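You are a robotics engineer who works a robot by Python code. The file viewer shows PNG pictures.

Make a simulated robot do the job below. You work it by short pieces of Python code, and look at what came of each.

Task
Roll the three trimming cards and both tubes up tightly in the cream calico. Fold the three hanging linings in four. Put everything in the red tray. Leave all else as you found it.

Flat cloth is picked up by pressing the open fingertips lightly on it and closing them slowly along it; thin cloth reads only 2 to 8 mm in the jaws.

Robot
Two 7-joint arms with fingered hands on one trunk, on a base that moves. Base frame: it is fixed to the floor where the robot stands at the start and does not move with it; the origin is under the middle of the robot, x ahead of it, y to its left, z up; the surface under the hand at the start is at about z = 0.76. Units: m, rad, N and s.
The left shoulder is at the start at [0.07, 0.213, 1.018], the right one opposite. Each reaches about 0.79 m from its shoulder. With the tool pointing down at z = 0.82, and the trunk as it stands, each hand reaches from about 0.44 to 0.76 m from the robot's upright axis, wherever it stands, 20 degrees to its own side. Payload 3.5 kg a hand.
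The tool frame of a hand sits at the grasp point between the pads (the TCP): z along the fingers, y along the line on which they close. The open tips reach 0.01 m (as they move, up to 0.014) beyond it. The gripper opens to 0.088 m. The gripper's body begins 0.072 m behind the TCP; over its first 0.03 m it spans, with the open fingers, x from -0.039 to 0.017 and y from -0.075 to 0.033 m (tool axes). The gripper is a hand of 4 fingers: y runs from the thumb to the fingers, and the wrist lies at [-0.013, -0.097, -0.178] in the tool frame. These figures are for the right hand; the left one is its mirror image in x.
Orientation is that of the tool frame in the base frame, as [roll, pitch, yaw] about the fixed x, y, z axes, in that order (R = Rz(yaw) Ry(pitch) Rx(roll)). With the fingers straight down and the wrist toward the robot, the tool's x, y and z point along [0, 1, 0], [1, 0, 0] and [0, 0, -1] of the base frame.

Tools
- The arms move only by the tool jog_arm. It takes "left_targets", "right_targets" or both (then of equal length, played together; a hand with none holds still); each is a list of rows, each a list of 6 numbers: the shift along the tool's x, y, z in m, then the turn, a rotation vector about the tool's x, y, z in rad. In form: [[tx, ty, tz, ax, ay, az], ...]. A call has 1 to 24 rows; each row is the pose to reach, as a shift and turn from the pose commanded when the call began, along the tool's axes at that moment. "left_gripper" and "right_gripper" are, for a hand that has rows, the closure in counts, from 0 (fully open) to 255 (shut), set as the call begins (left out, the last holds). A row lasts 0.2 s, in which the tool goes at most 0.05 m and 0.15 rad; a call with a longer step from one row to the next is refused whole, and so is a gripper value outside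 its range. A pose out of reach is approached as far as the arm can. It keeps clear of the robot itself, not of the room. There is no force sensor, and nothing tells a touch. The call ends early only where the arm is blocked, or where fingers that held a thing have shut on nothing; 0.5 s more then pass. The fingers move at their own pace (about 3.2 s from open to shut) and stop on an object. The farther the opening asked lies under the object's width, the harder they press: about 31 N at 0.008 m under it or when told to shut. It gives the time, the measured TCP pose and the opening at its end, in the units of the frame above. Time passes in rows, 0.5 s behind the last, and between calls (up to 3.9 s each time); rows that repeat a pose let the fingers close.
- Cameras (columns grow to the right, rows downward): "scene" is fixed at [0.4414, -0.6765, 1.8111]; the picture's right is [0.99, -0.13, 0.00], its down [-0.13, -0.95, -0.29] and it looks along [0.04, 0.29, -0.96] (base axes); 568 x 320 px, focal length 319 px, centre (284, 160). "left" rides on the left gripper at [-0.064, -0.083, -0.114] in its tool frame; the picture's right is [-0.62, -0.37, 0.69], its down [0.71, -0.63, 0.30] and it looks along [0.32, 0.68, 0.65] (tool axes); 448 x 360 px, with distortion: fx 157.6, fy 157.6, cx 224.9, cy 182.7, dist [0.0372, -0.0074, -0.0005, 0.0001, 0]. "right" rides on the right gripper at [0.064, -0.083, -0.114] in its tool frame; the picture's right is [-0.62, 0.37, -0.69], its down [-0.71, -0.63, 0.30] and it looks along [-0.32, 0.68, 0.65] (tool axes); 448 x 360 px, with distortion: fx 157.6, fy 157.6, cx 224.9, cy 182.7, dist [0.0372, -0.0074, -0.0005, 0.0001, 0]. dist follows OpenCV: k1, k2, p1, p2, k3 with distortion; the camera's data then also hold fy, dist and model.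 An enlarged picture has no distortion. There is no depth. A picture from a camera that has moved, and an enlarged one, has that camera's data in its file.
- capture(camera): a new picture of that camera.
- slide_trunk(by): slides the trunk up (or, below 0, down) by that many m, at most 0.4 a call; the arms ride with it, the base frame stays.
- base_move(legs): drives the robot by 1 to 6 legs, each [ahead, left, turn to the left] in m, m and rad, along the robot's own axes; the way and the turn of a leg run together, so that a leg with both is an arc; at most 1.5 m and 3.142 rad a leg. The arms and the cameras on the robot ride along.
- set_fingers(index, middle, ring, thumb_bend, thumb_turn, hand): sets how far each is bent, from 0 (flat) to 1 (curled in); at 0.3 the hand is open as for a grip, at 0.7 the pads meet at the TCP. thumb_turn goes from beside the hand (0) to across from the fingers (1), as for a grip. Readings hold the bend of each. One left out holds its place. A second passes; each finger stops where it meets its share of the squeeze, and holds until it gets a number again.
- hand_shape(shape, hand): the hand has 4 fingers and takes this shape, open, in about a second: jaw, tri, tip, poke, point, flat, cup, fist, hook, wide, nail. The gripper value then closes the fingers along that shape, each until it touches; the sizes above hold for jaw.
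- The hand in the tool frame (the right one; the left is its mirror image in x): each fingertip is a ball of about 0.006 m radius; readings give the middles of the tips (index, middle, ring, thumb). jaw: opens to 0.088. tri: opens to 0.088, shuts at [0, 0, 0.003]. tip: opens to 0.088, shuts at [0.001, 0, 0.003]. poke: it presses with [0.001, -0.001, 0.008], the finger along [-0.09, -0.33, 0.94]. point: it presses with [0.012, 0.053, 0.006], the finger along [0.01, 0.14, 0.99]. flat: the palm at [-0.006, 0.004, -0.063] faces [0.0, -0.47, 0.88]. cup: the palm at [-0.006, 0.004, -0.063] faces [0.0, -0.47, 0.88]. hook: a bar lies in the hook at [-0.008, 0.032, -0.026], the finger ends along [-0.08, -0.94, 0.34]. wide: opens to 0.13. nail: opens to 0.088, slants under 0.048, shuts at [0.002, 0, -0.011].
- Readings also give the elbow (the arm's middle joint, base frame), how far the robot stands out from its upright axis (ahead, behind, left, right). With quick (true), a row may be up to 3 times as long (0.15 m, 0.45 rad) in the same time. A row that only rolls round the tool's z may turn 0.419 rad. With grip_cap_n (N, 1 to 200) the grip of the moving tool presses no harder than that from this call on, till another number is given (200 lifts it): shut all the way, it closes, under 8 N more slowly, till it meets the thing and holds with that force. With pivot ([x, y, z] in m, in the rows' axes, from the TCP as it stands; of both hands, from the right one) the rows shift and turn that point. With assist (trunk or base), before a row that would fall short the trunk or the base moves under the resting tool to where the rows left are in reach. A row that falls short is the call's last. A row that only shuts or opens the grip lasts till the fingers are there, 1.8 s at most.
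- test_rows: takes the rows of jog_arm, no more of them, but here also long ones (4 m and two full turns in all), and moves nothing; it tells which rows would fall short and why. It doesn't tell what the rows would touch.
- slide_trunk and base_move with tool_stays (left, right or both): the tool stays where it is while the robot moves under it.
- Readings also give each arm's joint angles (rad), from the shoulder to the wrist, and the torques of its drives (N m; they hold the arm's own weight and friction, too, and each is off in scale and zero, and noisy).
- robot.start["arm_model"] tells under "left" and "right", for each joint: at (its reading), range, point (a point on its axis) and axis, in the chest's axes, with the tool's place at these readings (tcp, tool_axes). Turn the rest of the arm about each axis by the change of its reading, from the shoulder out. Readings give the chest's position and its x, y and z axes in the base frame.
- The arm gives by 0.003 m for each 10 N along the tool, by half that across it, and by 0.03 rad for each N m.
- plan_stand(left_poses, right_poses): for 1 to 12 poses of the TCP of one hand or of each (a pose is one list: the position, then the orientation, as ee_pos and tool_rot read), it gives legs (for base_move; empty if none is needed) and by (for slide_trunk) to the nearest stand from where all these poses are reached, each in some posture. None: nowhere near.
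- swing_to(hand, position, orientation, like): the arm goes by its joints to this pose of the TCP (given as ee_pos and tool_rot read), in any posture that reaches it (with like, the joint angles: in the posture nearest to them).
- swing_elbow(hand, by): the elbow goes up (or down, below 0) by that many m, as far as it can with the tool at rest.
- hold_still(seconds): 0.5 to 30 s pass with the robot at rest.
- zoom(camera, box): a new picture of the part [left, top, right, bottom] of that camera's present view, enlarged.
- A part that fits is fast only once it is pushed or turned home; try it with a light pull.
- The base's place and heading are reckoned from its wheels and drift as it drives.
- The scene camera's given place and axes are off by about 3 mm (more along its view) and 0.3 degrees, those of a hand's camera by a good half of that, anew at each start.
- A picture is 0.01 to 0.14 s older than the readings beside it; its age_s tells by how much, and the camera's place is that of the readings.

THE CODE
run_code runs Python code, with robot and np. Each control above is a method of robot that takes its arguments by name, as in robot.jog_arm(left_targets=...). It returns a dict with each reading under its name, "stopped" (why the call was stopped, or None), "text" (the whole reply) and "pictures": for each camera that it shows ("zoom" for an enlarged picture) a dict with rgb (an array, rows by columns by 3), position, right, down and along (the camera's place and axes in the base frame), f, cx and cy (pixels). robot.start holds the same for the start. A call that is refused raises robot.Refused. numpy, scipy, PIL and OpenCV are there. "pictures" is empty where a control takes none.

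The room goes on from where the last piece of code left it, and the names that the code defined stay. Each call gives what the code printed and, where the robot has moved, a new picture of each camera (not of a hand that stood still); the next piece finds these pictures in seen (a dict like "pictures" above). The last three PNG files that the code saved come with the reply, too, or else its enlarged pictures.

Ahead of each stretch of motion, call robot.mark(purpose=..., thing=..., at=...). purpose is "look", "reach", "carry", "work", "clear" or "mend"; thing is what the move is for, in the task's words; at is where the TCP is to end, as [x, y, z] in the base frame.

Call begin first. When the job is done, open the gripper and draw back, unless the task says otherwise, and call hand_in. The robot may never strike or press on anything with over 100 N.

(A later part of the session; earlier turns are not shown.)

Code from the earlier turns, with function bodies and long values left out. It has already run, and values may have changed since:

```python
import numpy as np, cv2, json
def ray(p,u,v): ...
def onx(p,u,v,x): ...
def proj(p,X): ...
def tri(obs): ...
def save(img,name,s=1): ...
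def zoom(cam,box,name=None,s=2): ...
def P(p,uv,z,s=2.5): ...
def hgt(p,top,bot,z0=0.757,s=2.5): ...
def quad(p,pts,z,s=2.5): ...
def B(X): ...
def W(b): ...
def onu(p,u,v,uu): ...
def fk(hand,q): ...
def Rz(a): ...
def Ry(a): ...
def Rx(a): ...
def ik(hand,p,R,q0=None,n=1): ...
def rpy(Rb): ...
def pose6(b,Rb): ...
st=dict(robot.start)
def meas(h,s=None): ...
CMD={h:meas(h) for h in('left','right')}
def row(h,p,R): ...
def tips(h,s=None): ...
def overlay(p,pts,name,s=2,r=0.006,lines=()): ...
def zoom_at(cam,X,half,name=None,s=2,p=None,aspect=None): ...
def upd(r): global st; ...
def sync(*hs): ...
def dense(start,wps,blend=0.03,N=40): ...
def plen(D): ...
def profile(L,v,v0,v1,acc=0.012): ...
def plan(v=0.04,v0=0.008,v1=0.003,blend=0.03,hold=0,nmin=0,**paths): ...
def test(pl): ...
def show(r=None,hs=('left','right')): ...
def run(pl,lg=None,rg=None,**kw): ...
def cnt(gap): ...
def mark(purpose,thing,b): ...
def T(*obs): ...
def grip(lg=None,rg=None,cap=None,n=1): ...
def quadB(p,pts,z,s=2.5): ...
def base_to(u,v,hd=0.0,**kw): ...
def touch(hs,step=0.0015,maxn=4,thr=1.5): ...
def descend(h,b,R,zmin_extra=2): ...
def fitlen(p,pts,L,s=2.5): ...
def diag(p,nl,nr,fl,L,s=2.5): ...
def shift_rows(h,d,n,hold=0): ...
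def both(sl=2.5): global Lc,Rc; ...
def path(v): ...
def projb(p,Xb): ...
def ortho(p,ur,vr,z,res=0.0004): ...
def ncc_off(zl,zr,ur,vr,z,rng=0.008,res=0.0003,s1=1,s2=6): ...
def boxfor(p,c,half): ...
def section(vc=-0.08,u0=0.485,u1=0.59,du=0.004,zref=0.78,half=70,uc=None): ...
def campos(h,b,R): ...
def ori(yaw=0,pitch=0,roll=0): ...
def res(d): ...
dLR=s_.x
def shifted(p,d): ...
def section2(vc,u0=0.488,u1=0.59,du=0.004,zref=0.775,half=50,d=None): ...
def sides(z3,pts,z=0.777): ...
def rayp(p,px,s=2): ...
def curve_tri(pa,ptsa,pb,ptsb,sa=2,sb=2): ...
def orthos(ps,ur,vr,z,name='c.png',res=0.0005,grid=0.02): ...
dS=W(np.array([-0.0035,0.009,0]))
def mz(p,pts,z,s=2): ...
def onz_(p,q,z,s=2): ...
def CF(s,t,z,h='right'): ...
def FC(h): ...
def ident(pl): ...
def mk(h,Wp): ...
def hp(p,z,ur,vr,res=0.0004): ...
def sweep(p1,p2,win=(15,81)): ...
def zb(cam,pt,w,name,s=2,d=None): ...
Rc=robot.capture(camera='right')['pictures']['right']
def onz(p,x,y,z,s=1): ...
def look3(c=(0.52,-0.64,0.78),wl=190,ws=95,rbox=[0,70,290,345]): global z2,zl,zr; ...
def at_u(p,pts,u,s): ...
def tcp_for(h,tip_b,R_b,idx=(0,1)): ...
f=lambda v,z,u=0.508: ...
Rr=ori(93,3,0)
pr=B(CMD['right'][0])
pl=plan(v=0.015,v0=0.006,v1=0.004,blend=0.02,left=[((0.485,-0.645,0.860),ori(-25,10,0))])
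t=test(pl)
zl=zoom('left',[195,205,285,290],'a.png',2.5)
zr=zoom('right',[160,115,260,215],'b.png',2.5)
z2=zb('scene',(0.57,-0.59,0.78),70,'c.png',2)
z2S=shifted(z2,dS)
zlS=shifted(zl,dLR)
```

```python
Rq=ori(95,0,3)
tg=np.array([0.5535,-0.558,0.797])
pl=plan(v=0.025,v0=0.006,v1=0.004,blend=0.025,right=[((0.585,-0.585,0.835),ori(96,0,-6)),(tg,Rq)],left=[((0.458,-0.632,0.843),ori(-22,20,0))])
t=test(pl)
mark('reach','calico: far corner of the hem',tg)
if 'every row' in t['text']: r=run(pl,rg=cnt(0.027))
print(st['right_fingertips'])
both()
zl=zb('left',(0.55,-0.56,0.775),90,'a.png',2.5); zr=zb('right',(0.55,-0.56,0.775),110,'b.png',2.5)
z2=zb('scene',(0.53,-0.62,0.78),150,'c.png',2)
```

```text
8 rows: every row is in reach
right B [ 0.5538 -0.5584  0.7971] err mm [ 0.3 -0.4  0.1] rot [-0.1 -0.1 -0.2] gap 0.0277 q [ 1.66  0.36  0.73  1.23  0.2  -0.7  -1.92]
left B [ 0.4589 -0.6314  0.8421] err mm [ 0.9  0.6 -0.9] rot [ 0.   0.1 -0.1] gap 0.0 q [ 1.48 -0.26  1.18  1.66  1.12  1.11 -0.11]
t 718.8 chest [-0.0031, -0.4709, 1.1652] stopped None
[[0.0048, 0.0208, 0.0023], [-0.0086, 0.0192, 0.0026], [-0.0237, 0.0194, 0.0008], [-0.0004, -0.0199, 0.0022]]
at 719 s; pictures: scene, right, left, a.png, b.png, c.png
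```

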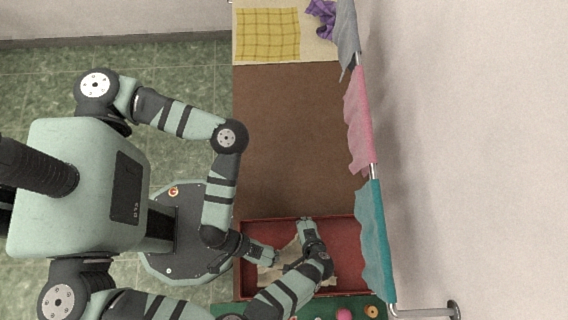

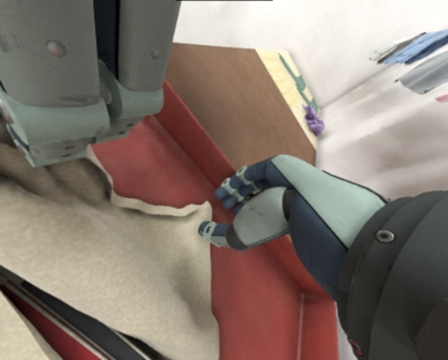

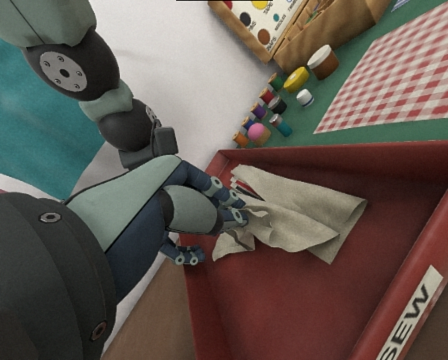

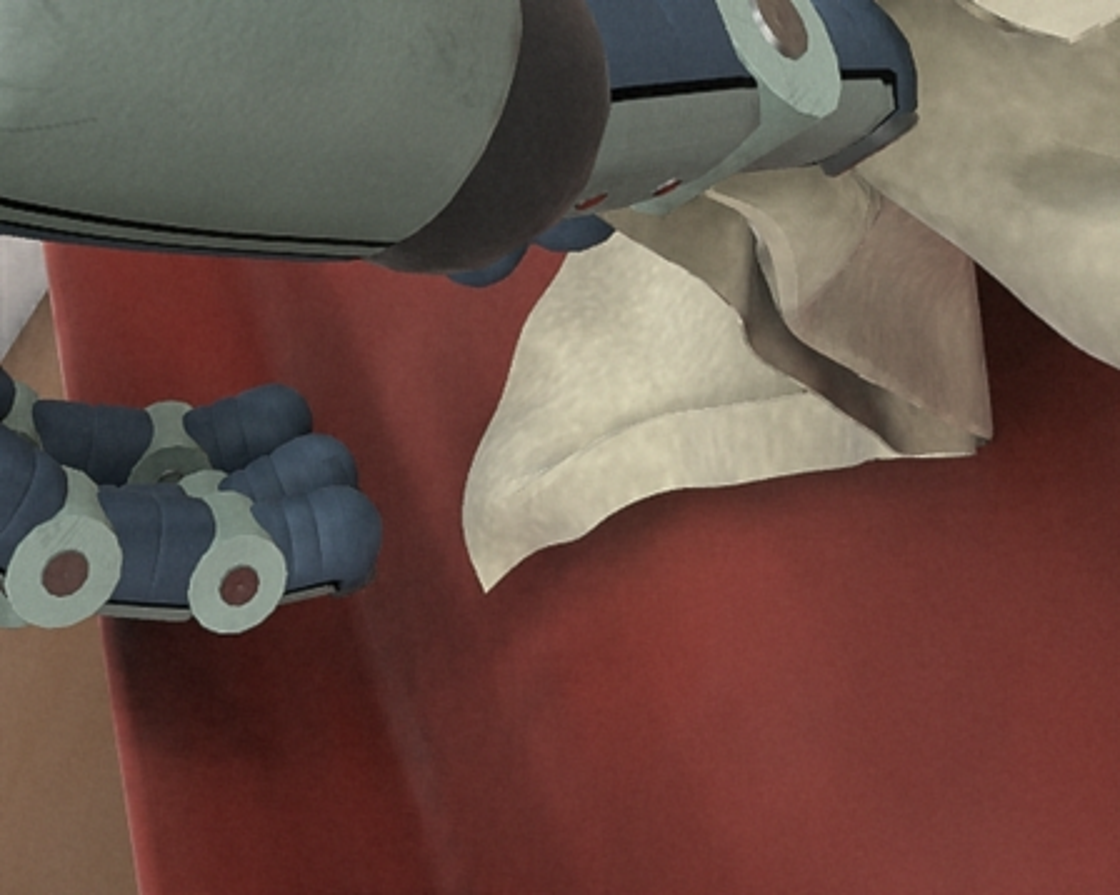

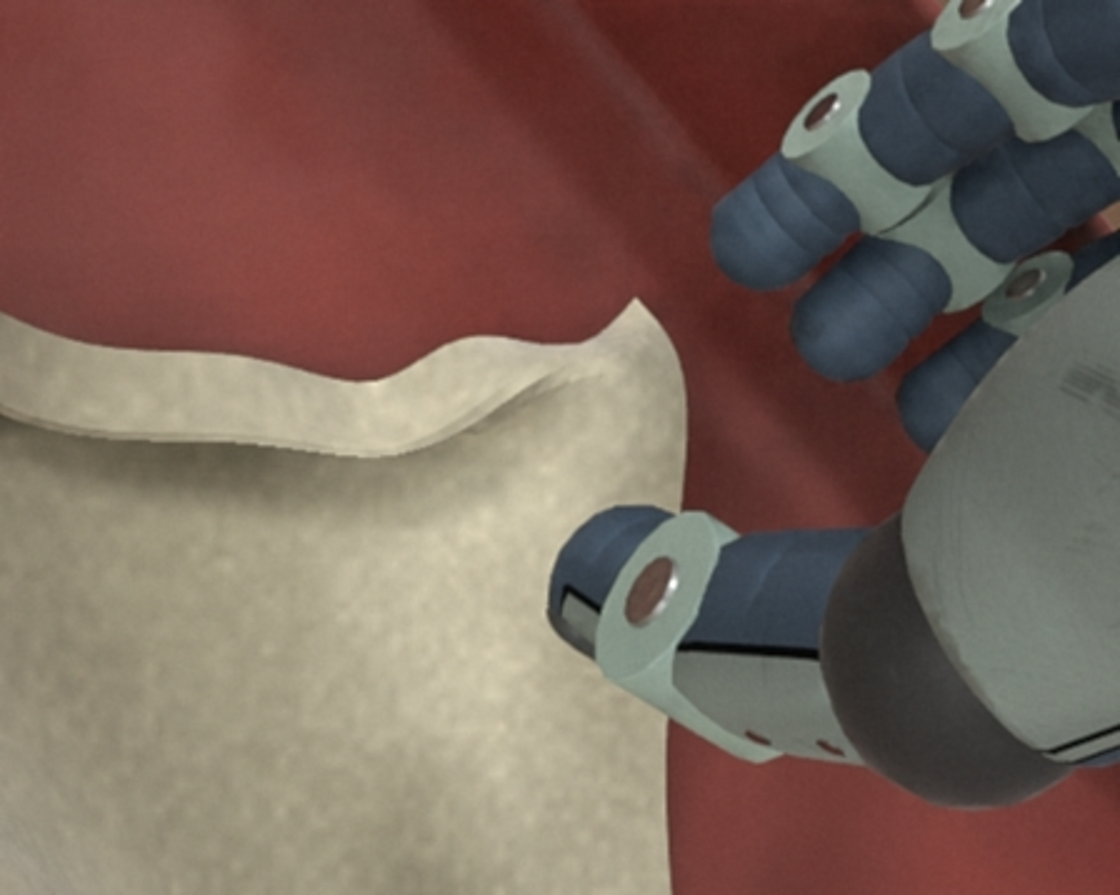

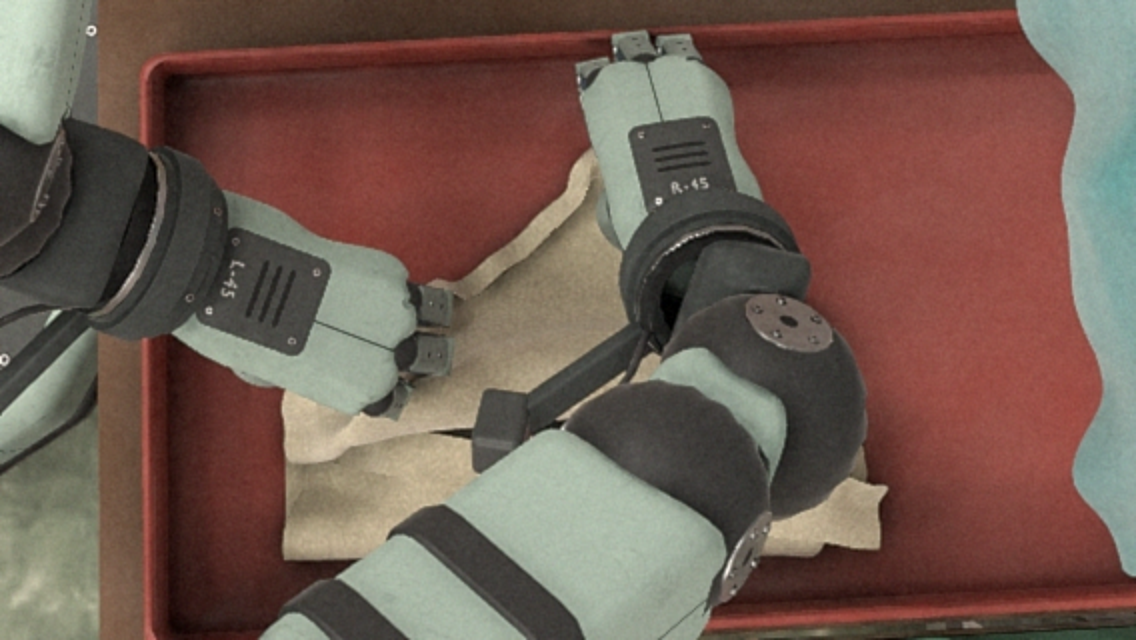

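```python
zlS=shifted(zl,dLR)
print('corner',T((zlS,487,592,2.5),(zr,637,298,2.5)))
print('idx tip',T((zlS,328,538,2.5),(zr,770,232,2.5)),'mid',T((zlS,305,483,2.5),(zr,852,320,2.5)))
print(B(tips('right')))
print('side edge');curve_tri(zr,[(660,325),(683,380),(686,450),(683,500)],zlS,[(487,592),(466,545),(465,480),(495,410),(520,340),(567,258)],2.5,2.5)
print('idx PIP hub',T((zlS,64,572,2.5),(zr,980,5,2.5)))
# rim's inner edge from the right camera
zr3=zoom('right',[150,90,300,260],'b.png',2.5)
orthos([Rc],(0.50,0.64),(-0.58,-0.48),0.80,res=0.0002,grid=0.01)
```

```text
corner (array([ 0.5449, -0.5422,  0.7789]), array([0.0002, 0.0002]))
idx tip (array([ 0.5442, -0.5421,  0.8029]), array([0.0008, 0.0008])) mid (array([ 0.5569, -0.5414,  0.8029]), array([0.0009, 0.0009]))
[[ 0.5472 -0.5381  0.795 ]
 [ 0.5606 -0.5386  0.794 ]
 [ 0.5757 -0.5371  0.7951]
 [ 0.5558 -0.5782  0.7949]]
side edge
(660, 325) [ 0.547 -0.548  0.786] 0.0 [466. 531.]
(683, 380) [ 0.552 -0.55   0.785] 0.0 [465. 489.]
(686, 450) [ 0.558 -0.554  0.784] 0.0 [482. 441.]
(683, 500) [ 0.561 -0.558  0.783] 0.0 [496. 407.]
idx PIP hub (array([ 0.5369, -0.5316,  0.8332]), array([0.0016, 0.0016]))
at 719 s; pictures: b.png, c.png
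```

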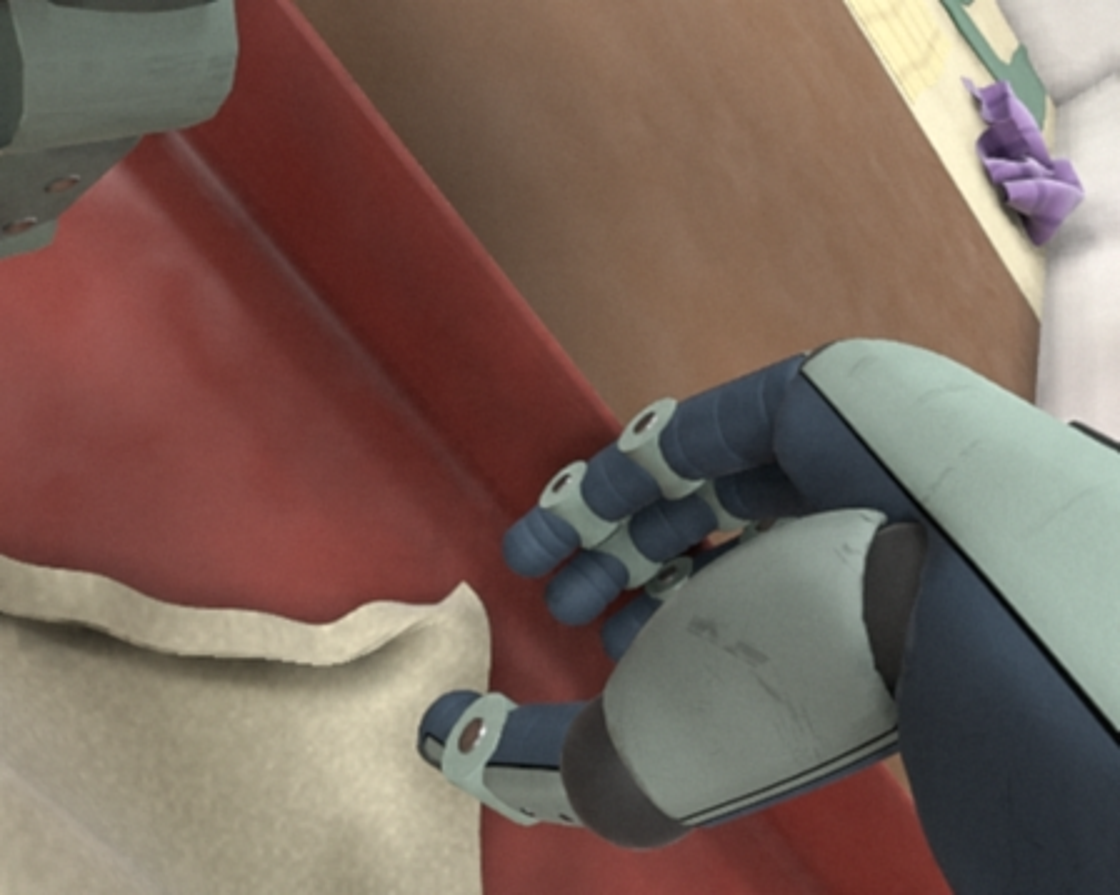

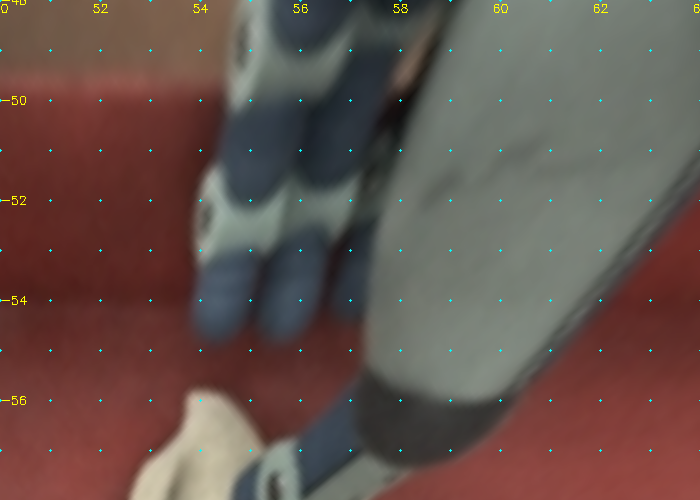

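```python
Rq=ori(84,1,3)
tg=np.array([0.5625,-0.5585,0.7725])
pl=plan(v=0.012,v0=0.006,v1=0.003,blend=0.008,right=[(tg+[0,0,0.018],Rq),(tg,Rq)],left=[((0.450,-0.634,0.841),ori(-22,25,0))])
mark('reach','calico: far corner of the hem',tg)
r=run(pl,rg=cnt(0.022))
r=touch(['right'],0.0015,3,thr=1.8)
both()
zl=zb('left',(0.55,-0.56,0.775),80,'a.png',2.5); zr=zb('right',(0.555,-0.555,0.775),110,'b.png',2.5)
```

```text
right B [ 0.5628 -0.5584  0.772 ] err mm [ 0.3  0.1 -0.5] rot [ 0.  -0.   0.1] gap 0.0199 q [ 1.58  0.39  0.78  1.22  0.17 -0.56 -1.83]
left B [ 0.4514 -0.6344  0.8401] err mm [ 1.4 -0.4 -0.9] rot [ 0.2  0.1 -0. ] gap 0.0 q [ 1.4  -0.26  1.19  1.66  1.14  1.28 -0.13]
t 720.6 chest [-0.0032, -0.4711, 1.1647] stopped None
right z 0.7711 lag 0.6 dtau [-0.6  0.7 -0.1 -0.5 -0.1 -0.1 -0. ] [[0.0057, 0.0173, 0.004], [-0.0088, 0.0172, 0.0033], [-0.0229, 0.0176, -0.0001], [0.0005, -0.0184, 0.0032]]
right z 0.7707 lag 1.7 dtau [-2.3 -0.6 -0.7 -0.3  0.1  0.  -0. ] [[0.0057, 0.0173, 0.004], [-0.0088, 0.0172, 0.0033], [-0.0229, 0.0176, -0.0001], [0.0005, -0.0184, 0.0032]]
at 721 s; pictures: scene, right, left, a.png, b.png
```

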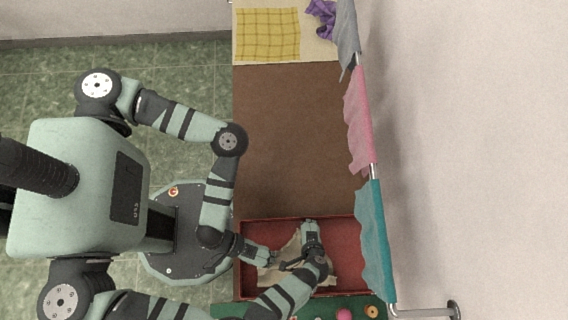

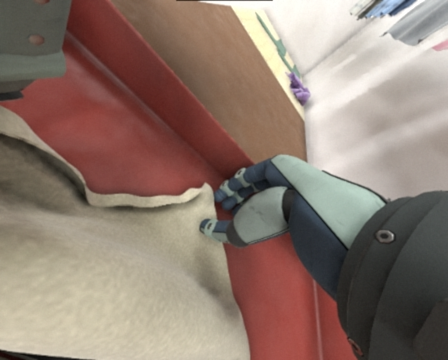

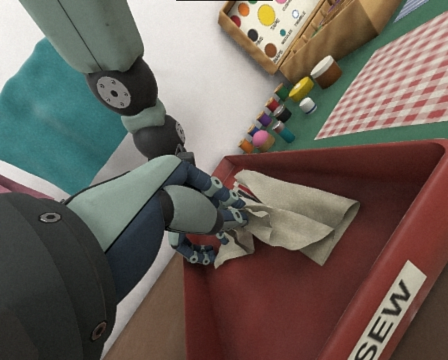

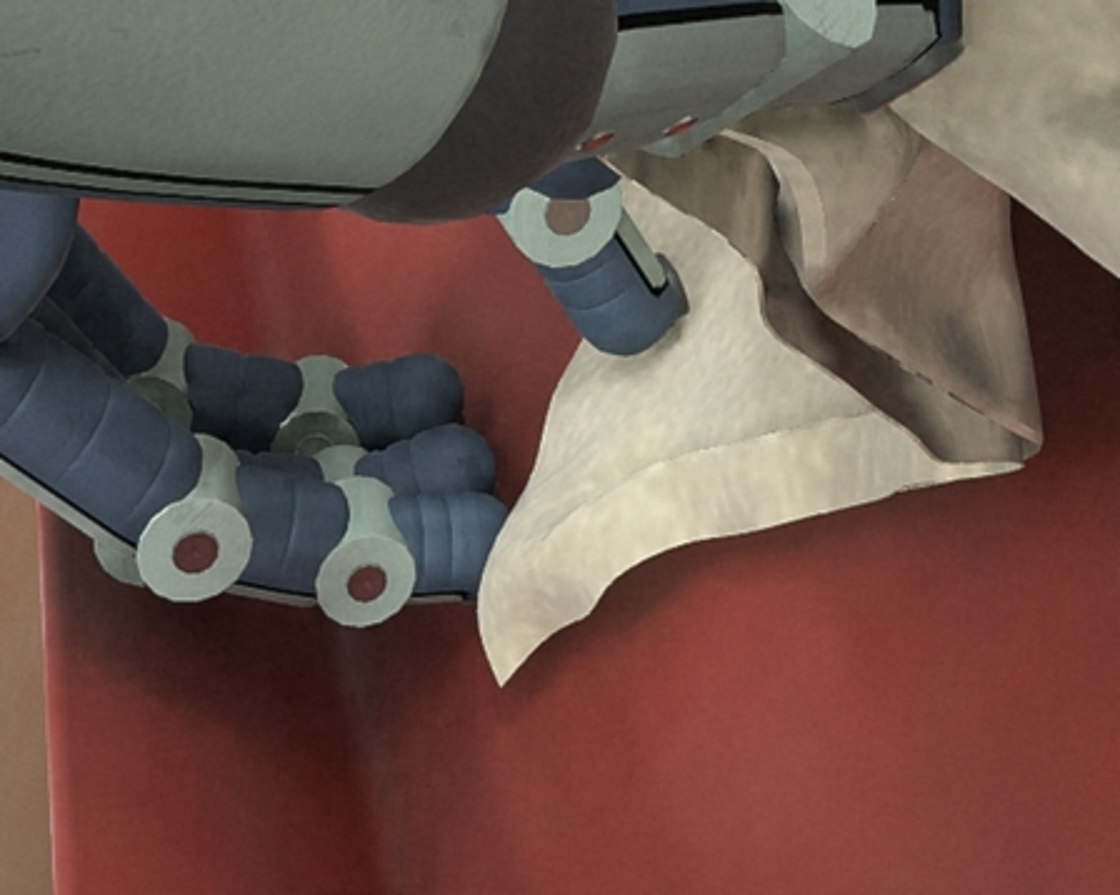

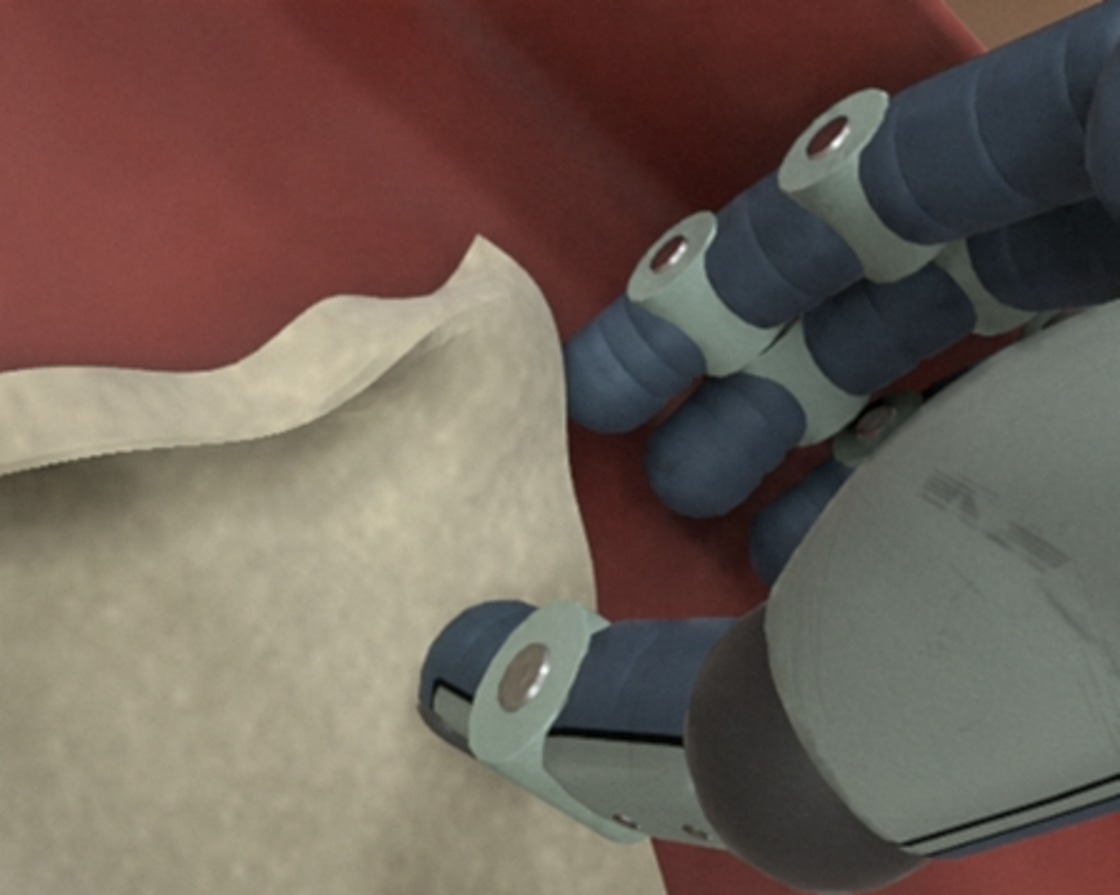

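```python
r=grip(rg=255,cap=7,n=1)
both()
zl=zb('left',(0.55,-0.56,0.775),80,'a.png',2.5); zr=zb('right',(0.555,-0.555,0.775),110,'b.png',2.5)
```

```text
right B [ 0.5627 -0.5587  0.7706] err mm [ 0.2 -0.2  1.1] rot [ 0.  -0.   0.1] gap 0.0 q [ 1.57  0.39  0.78  1.22  0.16 -0.56 -1.83]
t 723.4 chest [-0.0036, -0.4707, 1.1645] stopped None
  tips [[0.0063, 0.0007, 0.0025], [-0.0088, -0.0034, 0.0031], [-0.023, -0.0005, 0.0003], [-0.0009, -0.0026, 0.0023]] [0.7, 0.72, 0.72, 0.32, 1.0]
at 724 s; pictures: scene, right, a.png, b.png
```

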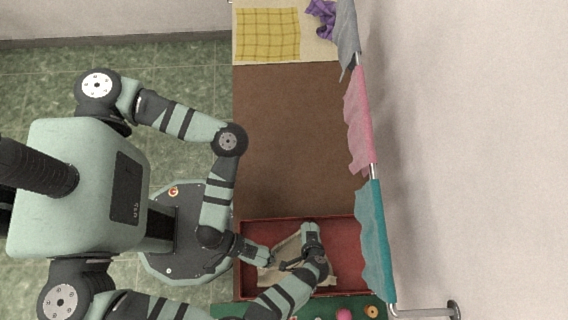

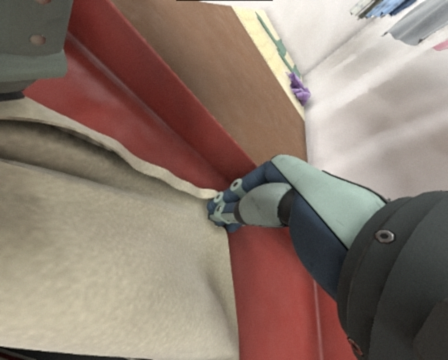

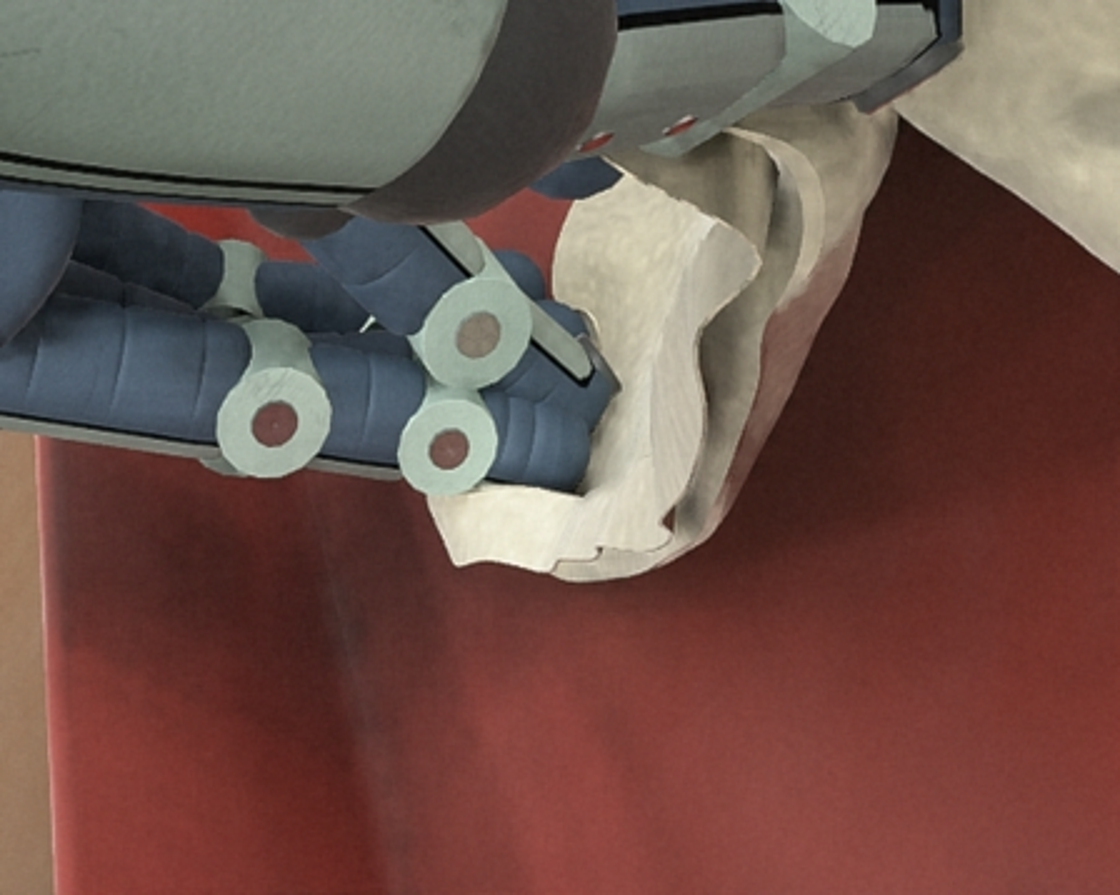

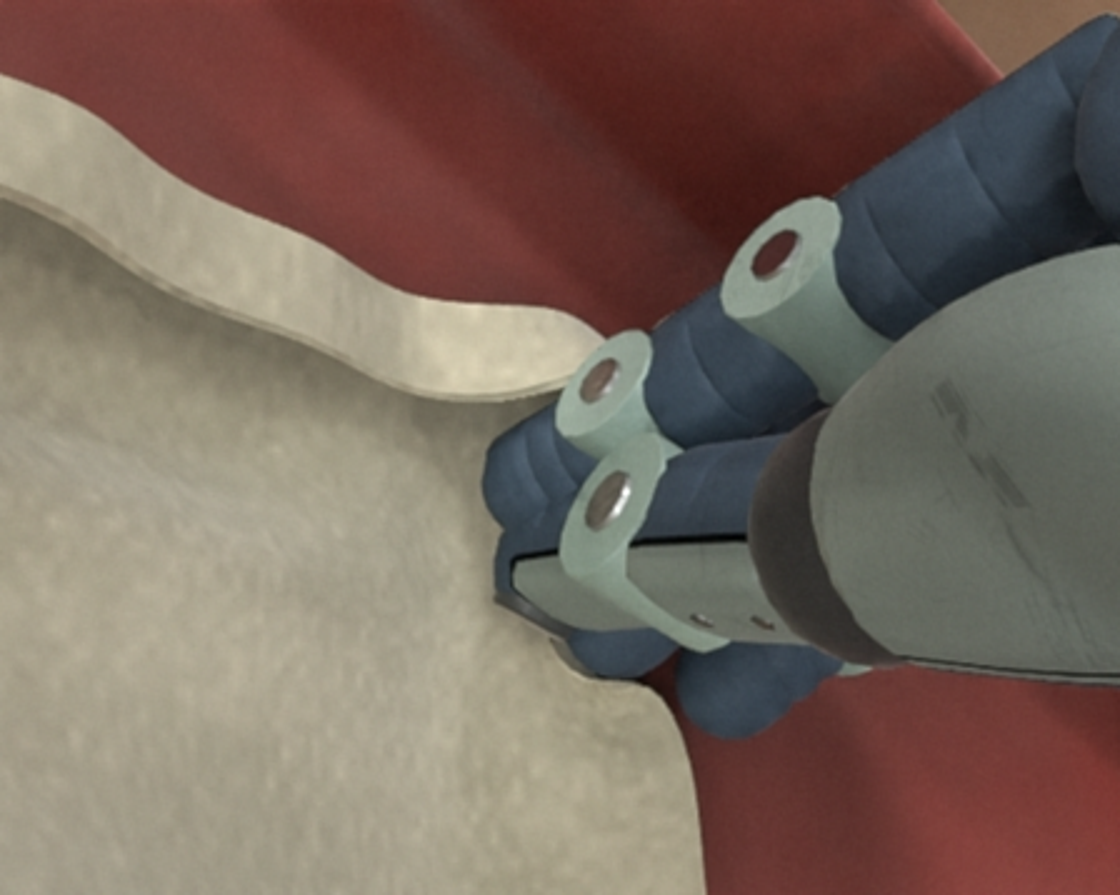

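```python
p=B(CMD['right'][0])
mark('mend','calico: far corner of the hem',p+[0.014,-0.014,0.012])
pl=plan(v=0.008,v0=0.004,v1=0.004,blend=0.003,right=[(p+[0.014,-0.014,0.0005],Rq),(p+[0.014,-0.014,0.016],ori(88,1,3))])
r=run(pl)
r=grip(rg=cnt(0.033))
both()
zl=zb('left',(0.56,-0.56,0.775),80,'a.png',2.5); zr=zb('right',(0.565,-0.56,0.775),130,'b.png',2.5)
orthos([zr],(0.50,0.64),(-0.62,-0.50),0.766,res=0.0002,grid=0.01)
print(B(tips('right')))
```

```text
right B [ 0.5772 -0.5721  0.7855] err mm [ 0.7  0.4 -0. ] rot [0.2 0.2 0.2] gap 0.0 q [ 1.59  0.37  0.74  1.12  0.15 -0.71 -1.86]
t 725.2 chest [-0.003, -0.4707, 1.1645] stopped None
right B [ 0.5771 -0.5721  0.7853] err mm [ 0.6  0.4 -0.2] rot [0.2 0.2 0.1] gap 0.0308 q [ 1.59  0.37  0.74  1.12  0.15 -0.71 -1.86]
t 726.3 chest [-0.003, -0.4708, 1.1645] stopped None
  tips [[0.0041, 0.0233, 0.0033], [-0.0103, 0.0228, 0.0034], [-0.0231, 0.0231, -0.0003], [-0.0001, -0.023, 0.0034]] [0.55, 0.55, 0.55, 0.56, 1.0]
[[ 0.5736 -0.5486  0.7827]
 [ 0.5879 -0.5496  0.7818]
 [ 0.6009 -0.5498  0.7848]
 [ 0.5762 -0.595   0.7814]]
at 726 s; pictures: scene, right, a.png, b.png, c.png
```

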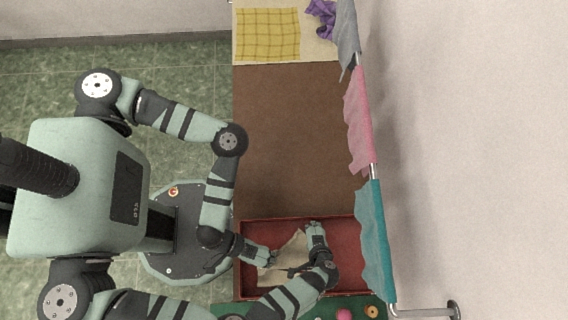

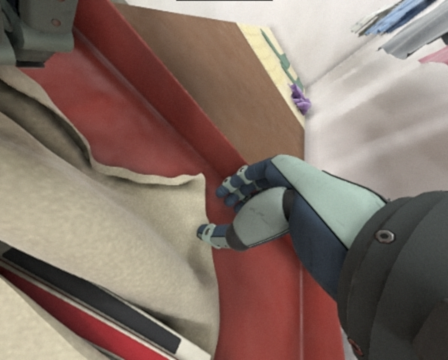

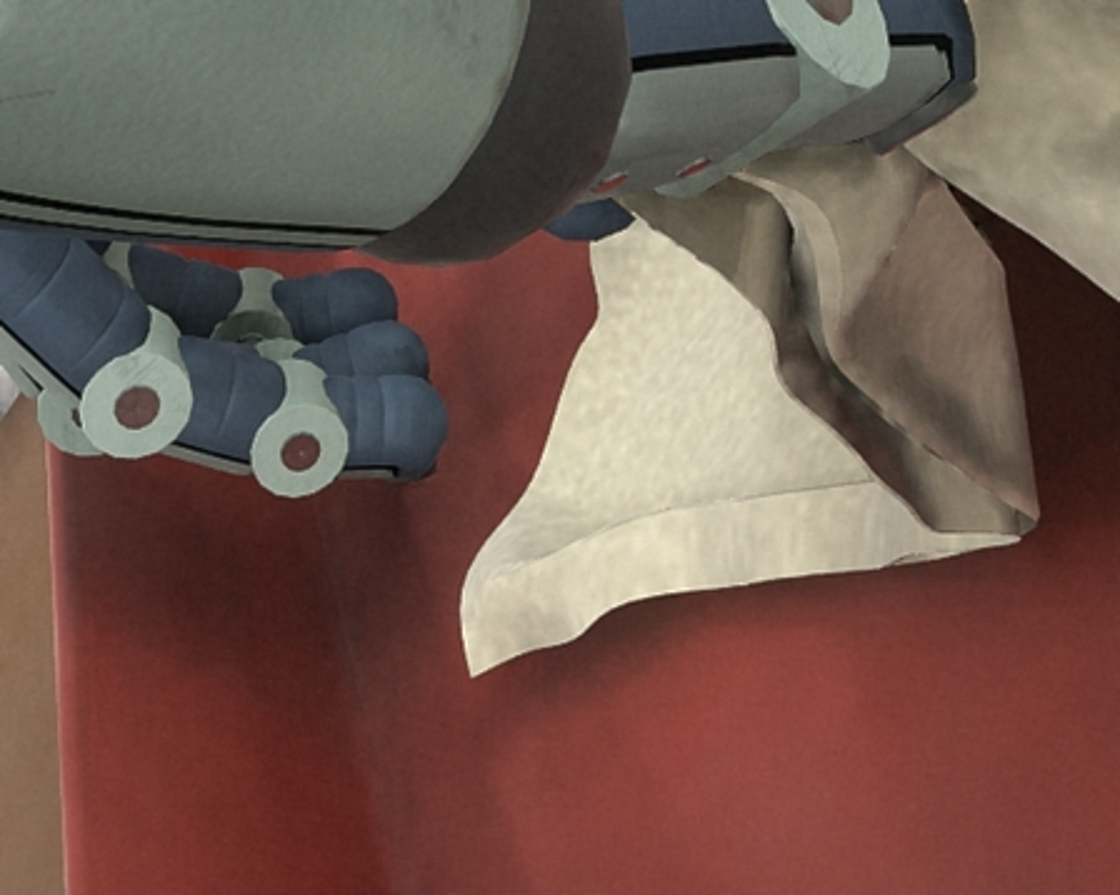

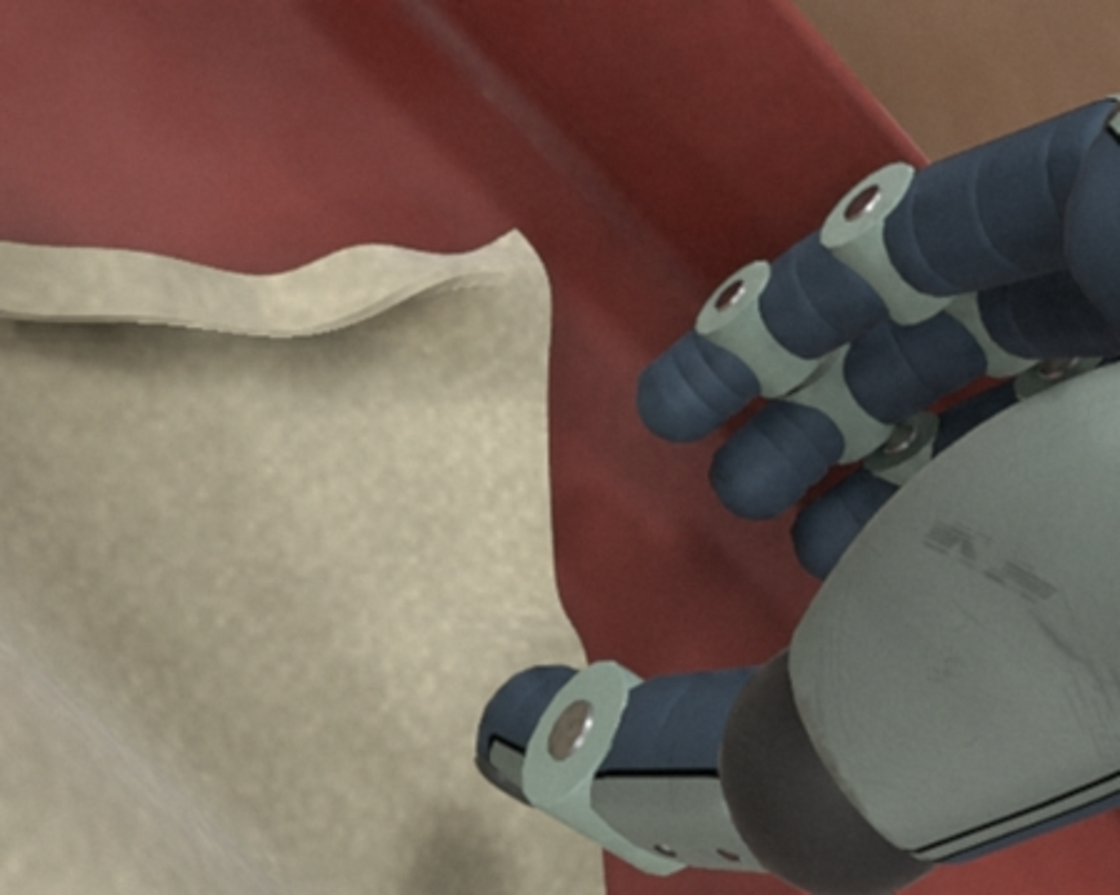

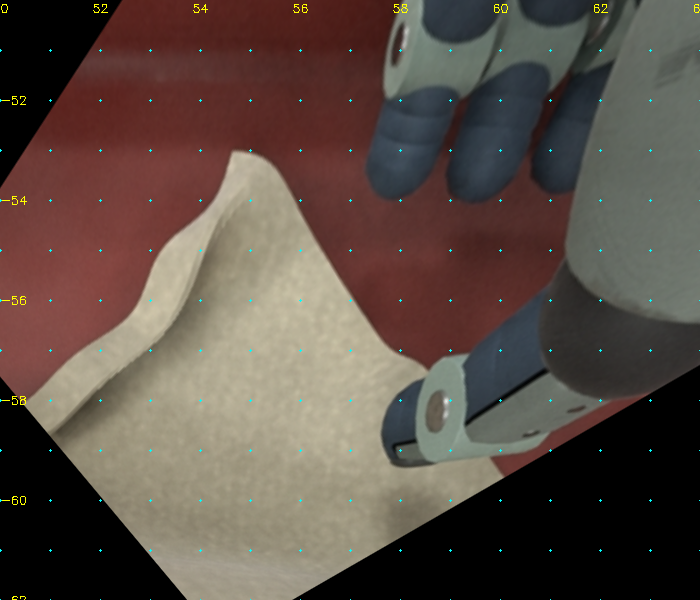

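```python
Rq=ori(95,0,0.5)
tg=np.array([0.550,-0.575,0.7725])
mark('reach','calico: far corner of the hem',tg)
pl=plan(v=0.012,v0=0.006,v1=0.003,blend=0.008,right=[(tg+[0.004,0.002,0.020],Rq),(tg+[0,0,0.012],Rq),(tg,Rq),(tg-[0,0,0.0035],Rq)])
r=run(pl)
print(st['right_fingertips'])
both()
zl=zb('left',(0.55,-0.57,0.775),80,'a.png',2.5); zr=zb('right',(0.55,-0.57,0.775),130,'b.png',2.5)
```

```text
right B [ 0.5503 -0.5751  0.7705] err mm [ 0.3 -0.1  1.5] rot [ 0.2 -0.1 -0.1] gap 0.0313 q [ 1.62  0.38  0.68  1.23  0.11 -0.65 -1.96]
t 727.9 chest [-0.0036, -0.4707, 1.1647] stopped None
[[0.0041, 0.0233, 0.0033], [-0.0103, 0.0228, 0.0034], [-0.0231, 0.0231, -0.0003], [-0.0001, -0.023, 0.0034]]
at 728 s; pictures: scene, right, a.png, b.png
```

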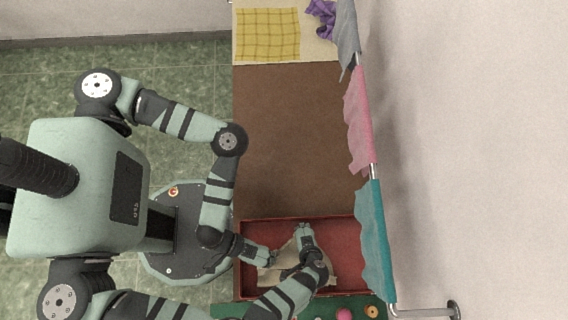

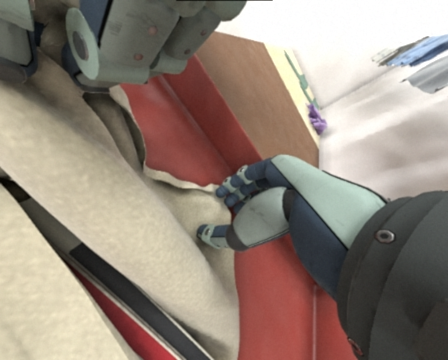

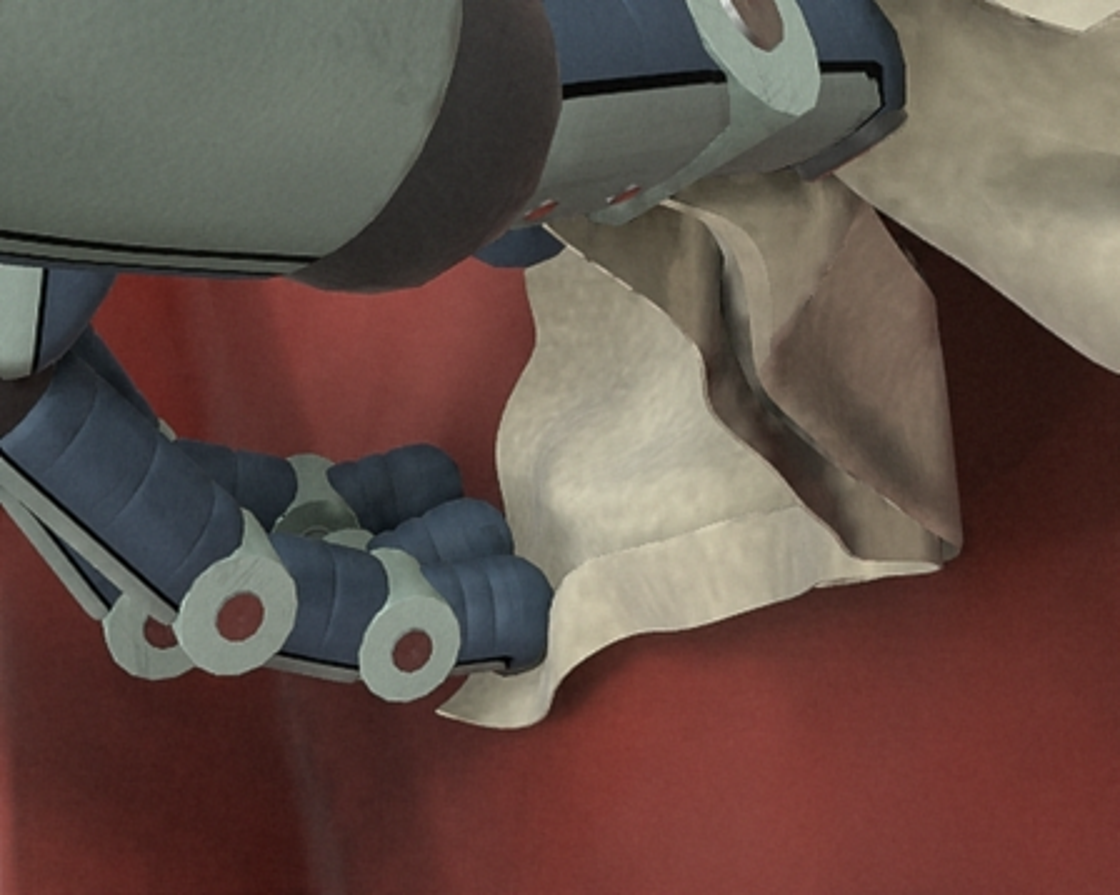

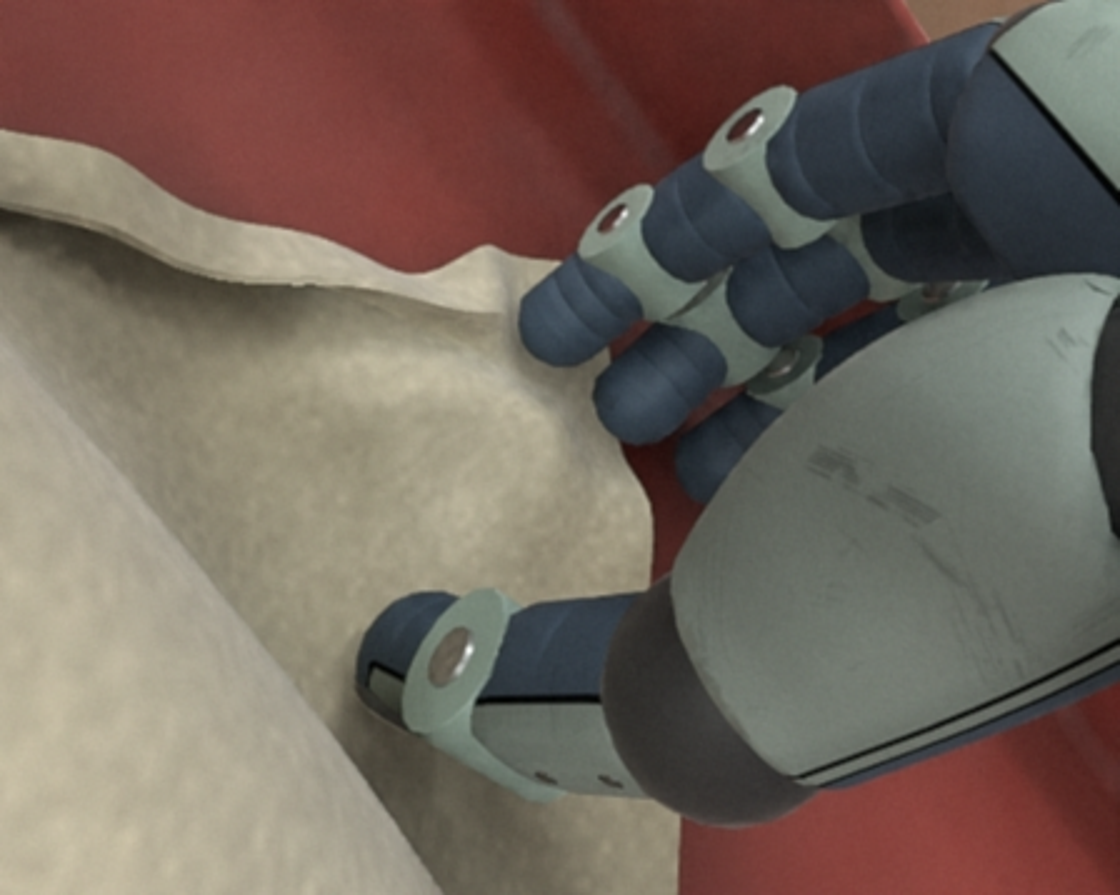

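```python
pl={'right':shift_rows('right',(0,0,-0.0008),1,hold=5)}
r=run(pl,rg=255,grip_cap_n=7)
print(st['right_fingertips'])
both()
zl=zb('left',(0.55,-0.57,0.775),80,'a.png',2.5); zr=zb('right',(0.55,-0.57,0.775),130,'b.png',2.5)
```

```text
right B [ 0.5506 -0.5753  0.7706] err mm [ 0.6 -0.3  2.4] rot [ 0.2 -0.1 -0.1] gap 0.0 q [ 1.62  0.38  0.68  1.23  0.11 -0.65 -1.96]
t 730.8 chest [-0.0042, -0.4711, 1.1647] stopped None
[[0.0062, 0.004, 0.0049], [-0.0084, 0.0026, 0.0028], [-0.0235, -0.0003, 0.0003], [0.0, -0.0056, 0.0035]]
at 731 s; pictures: scene, right, a.png, b.png
```

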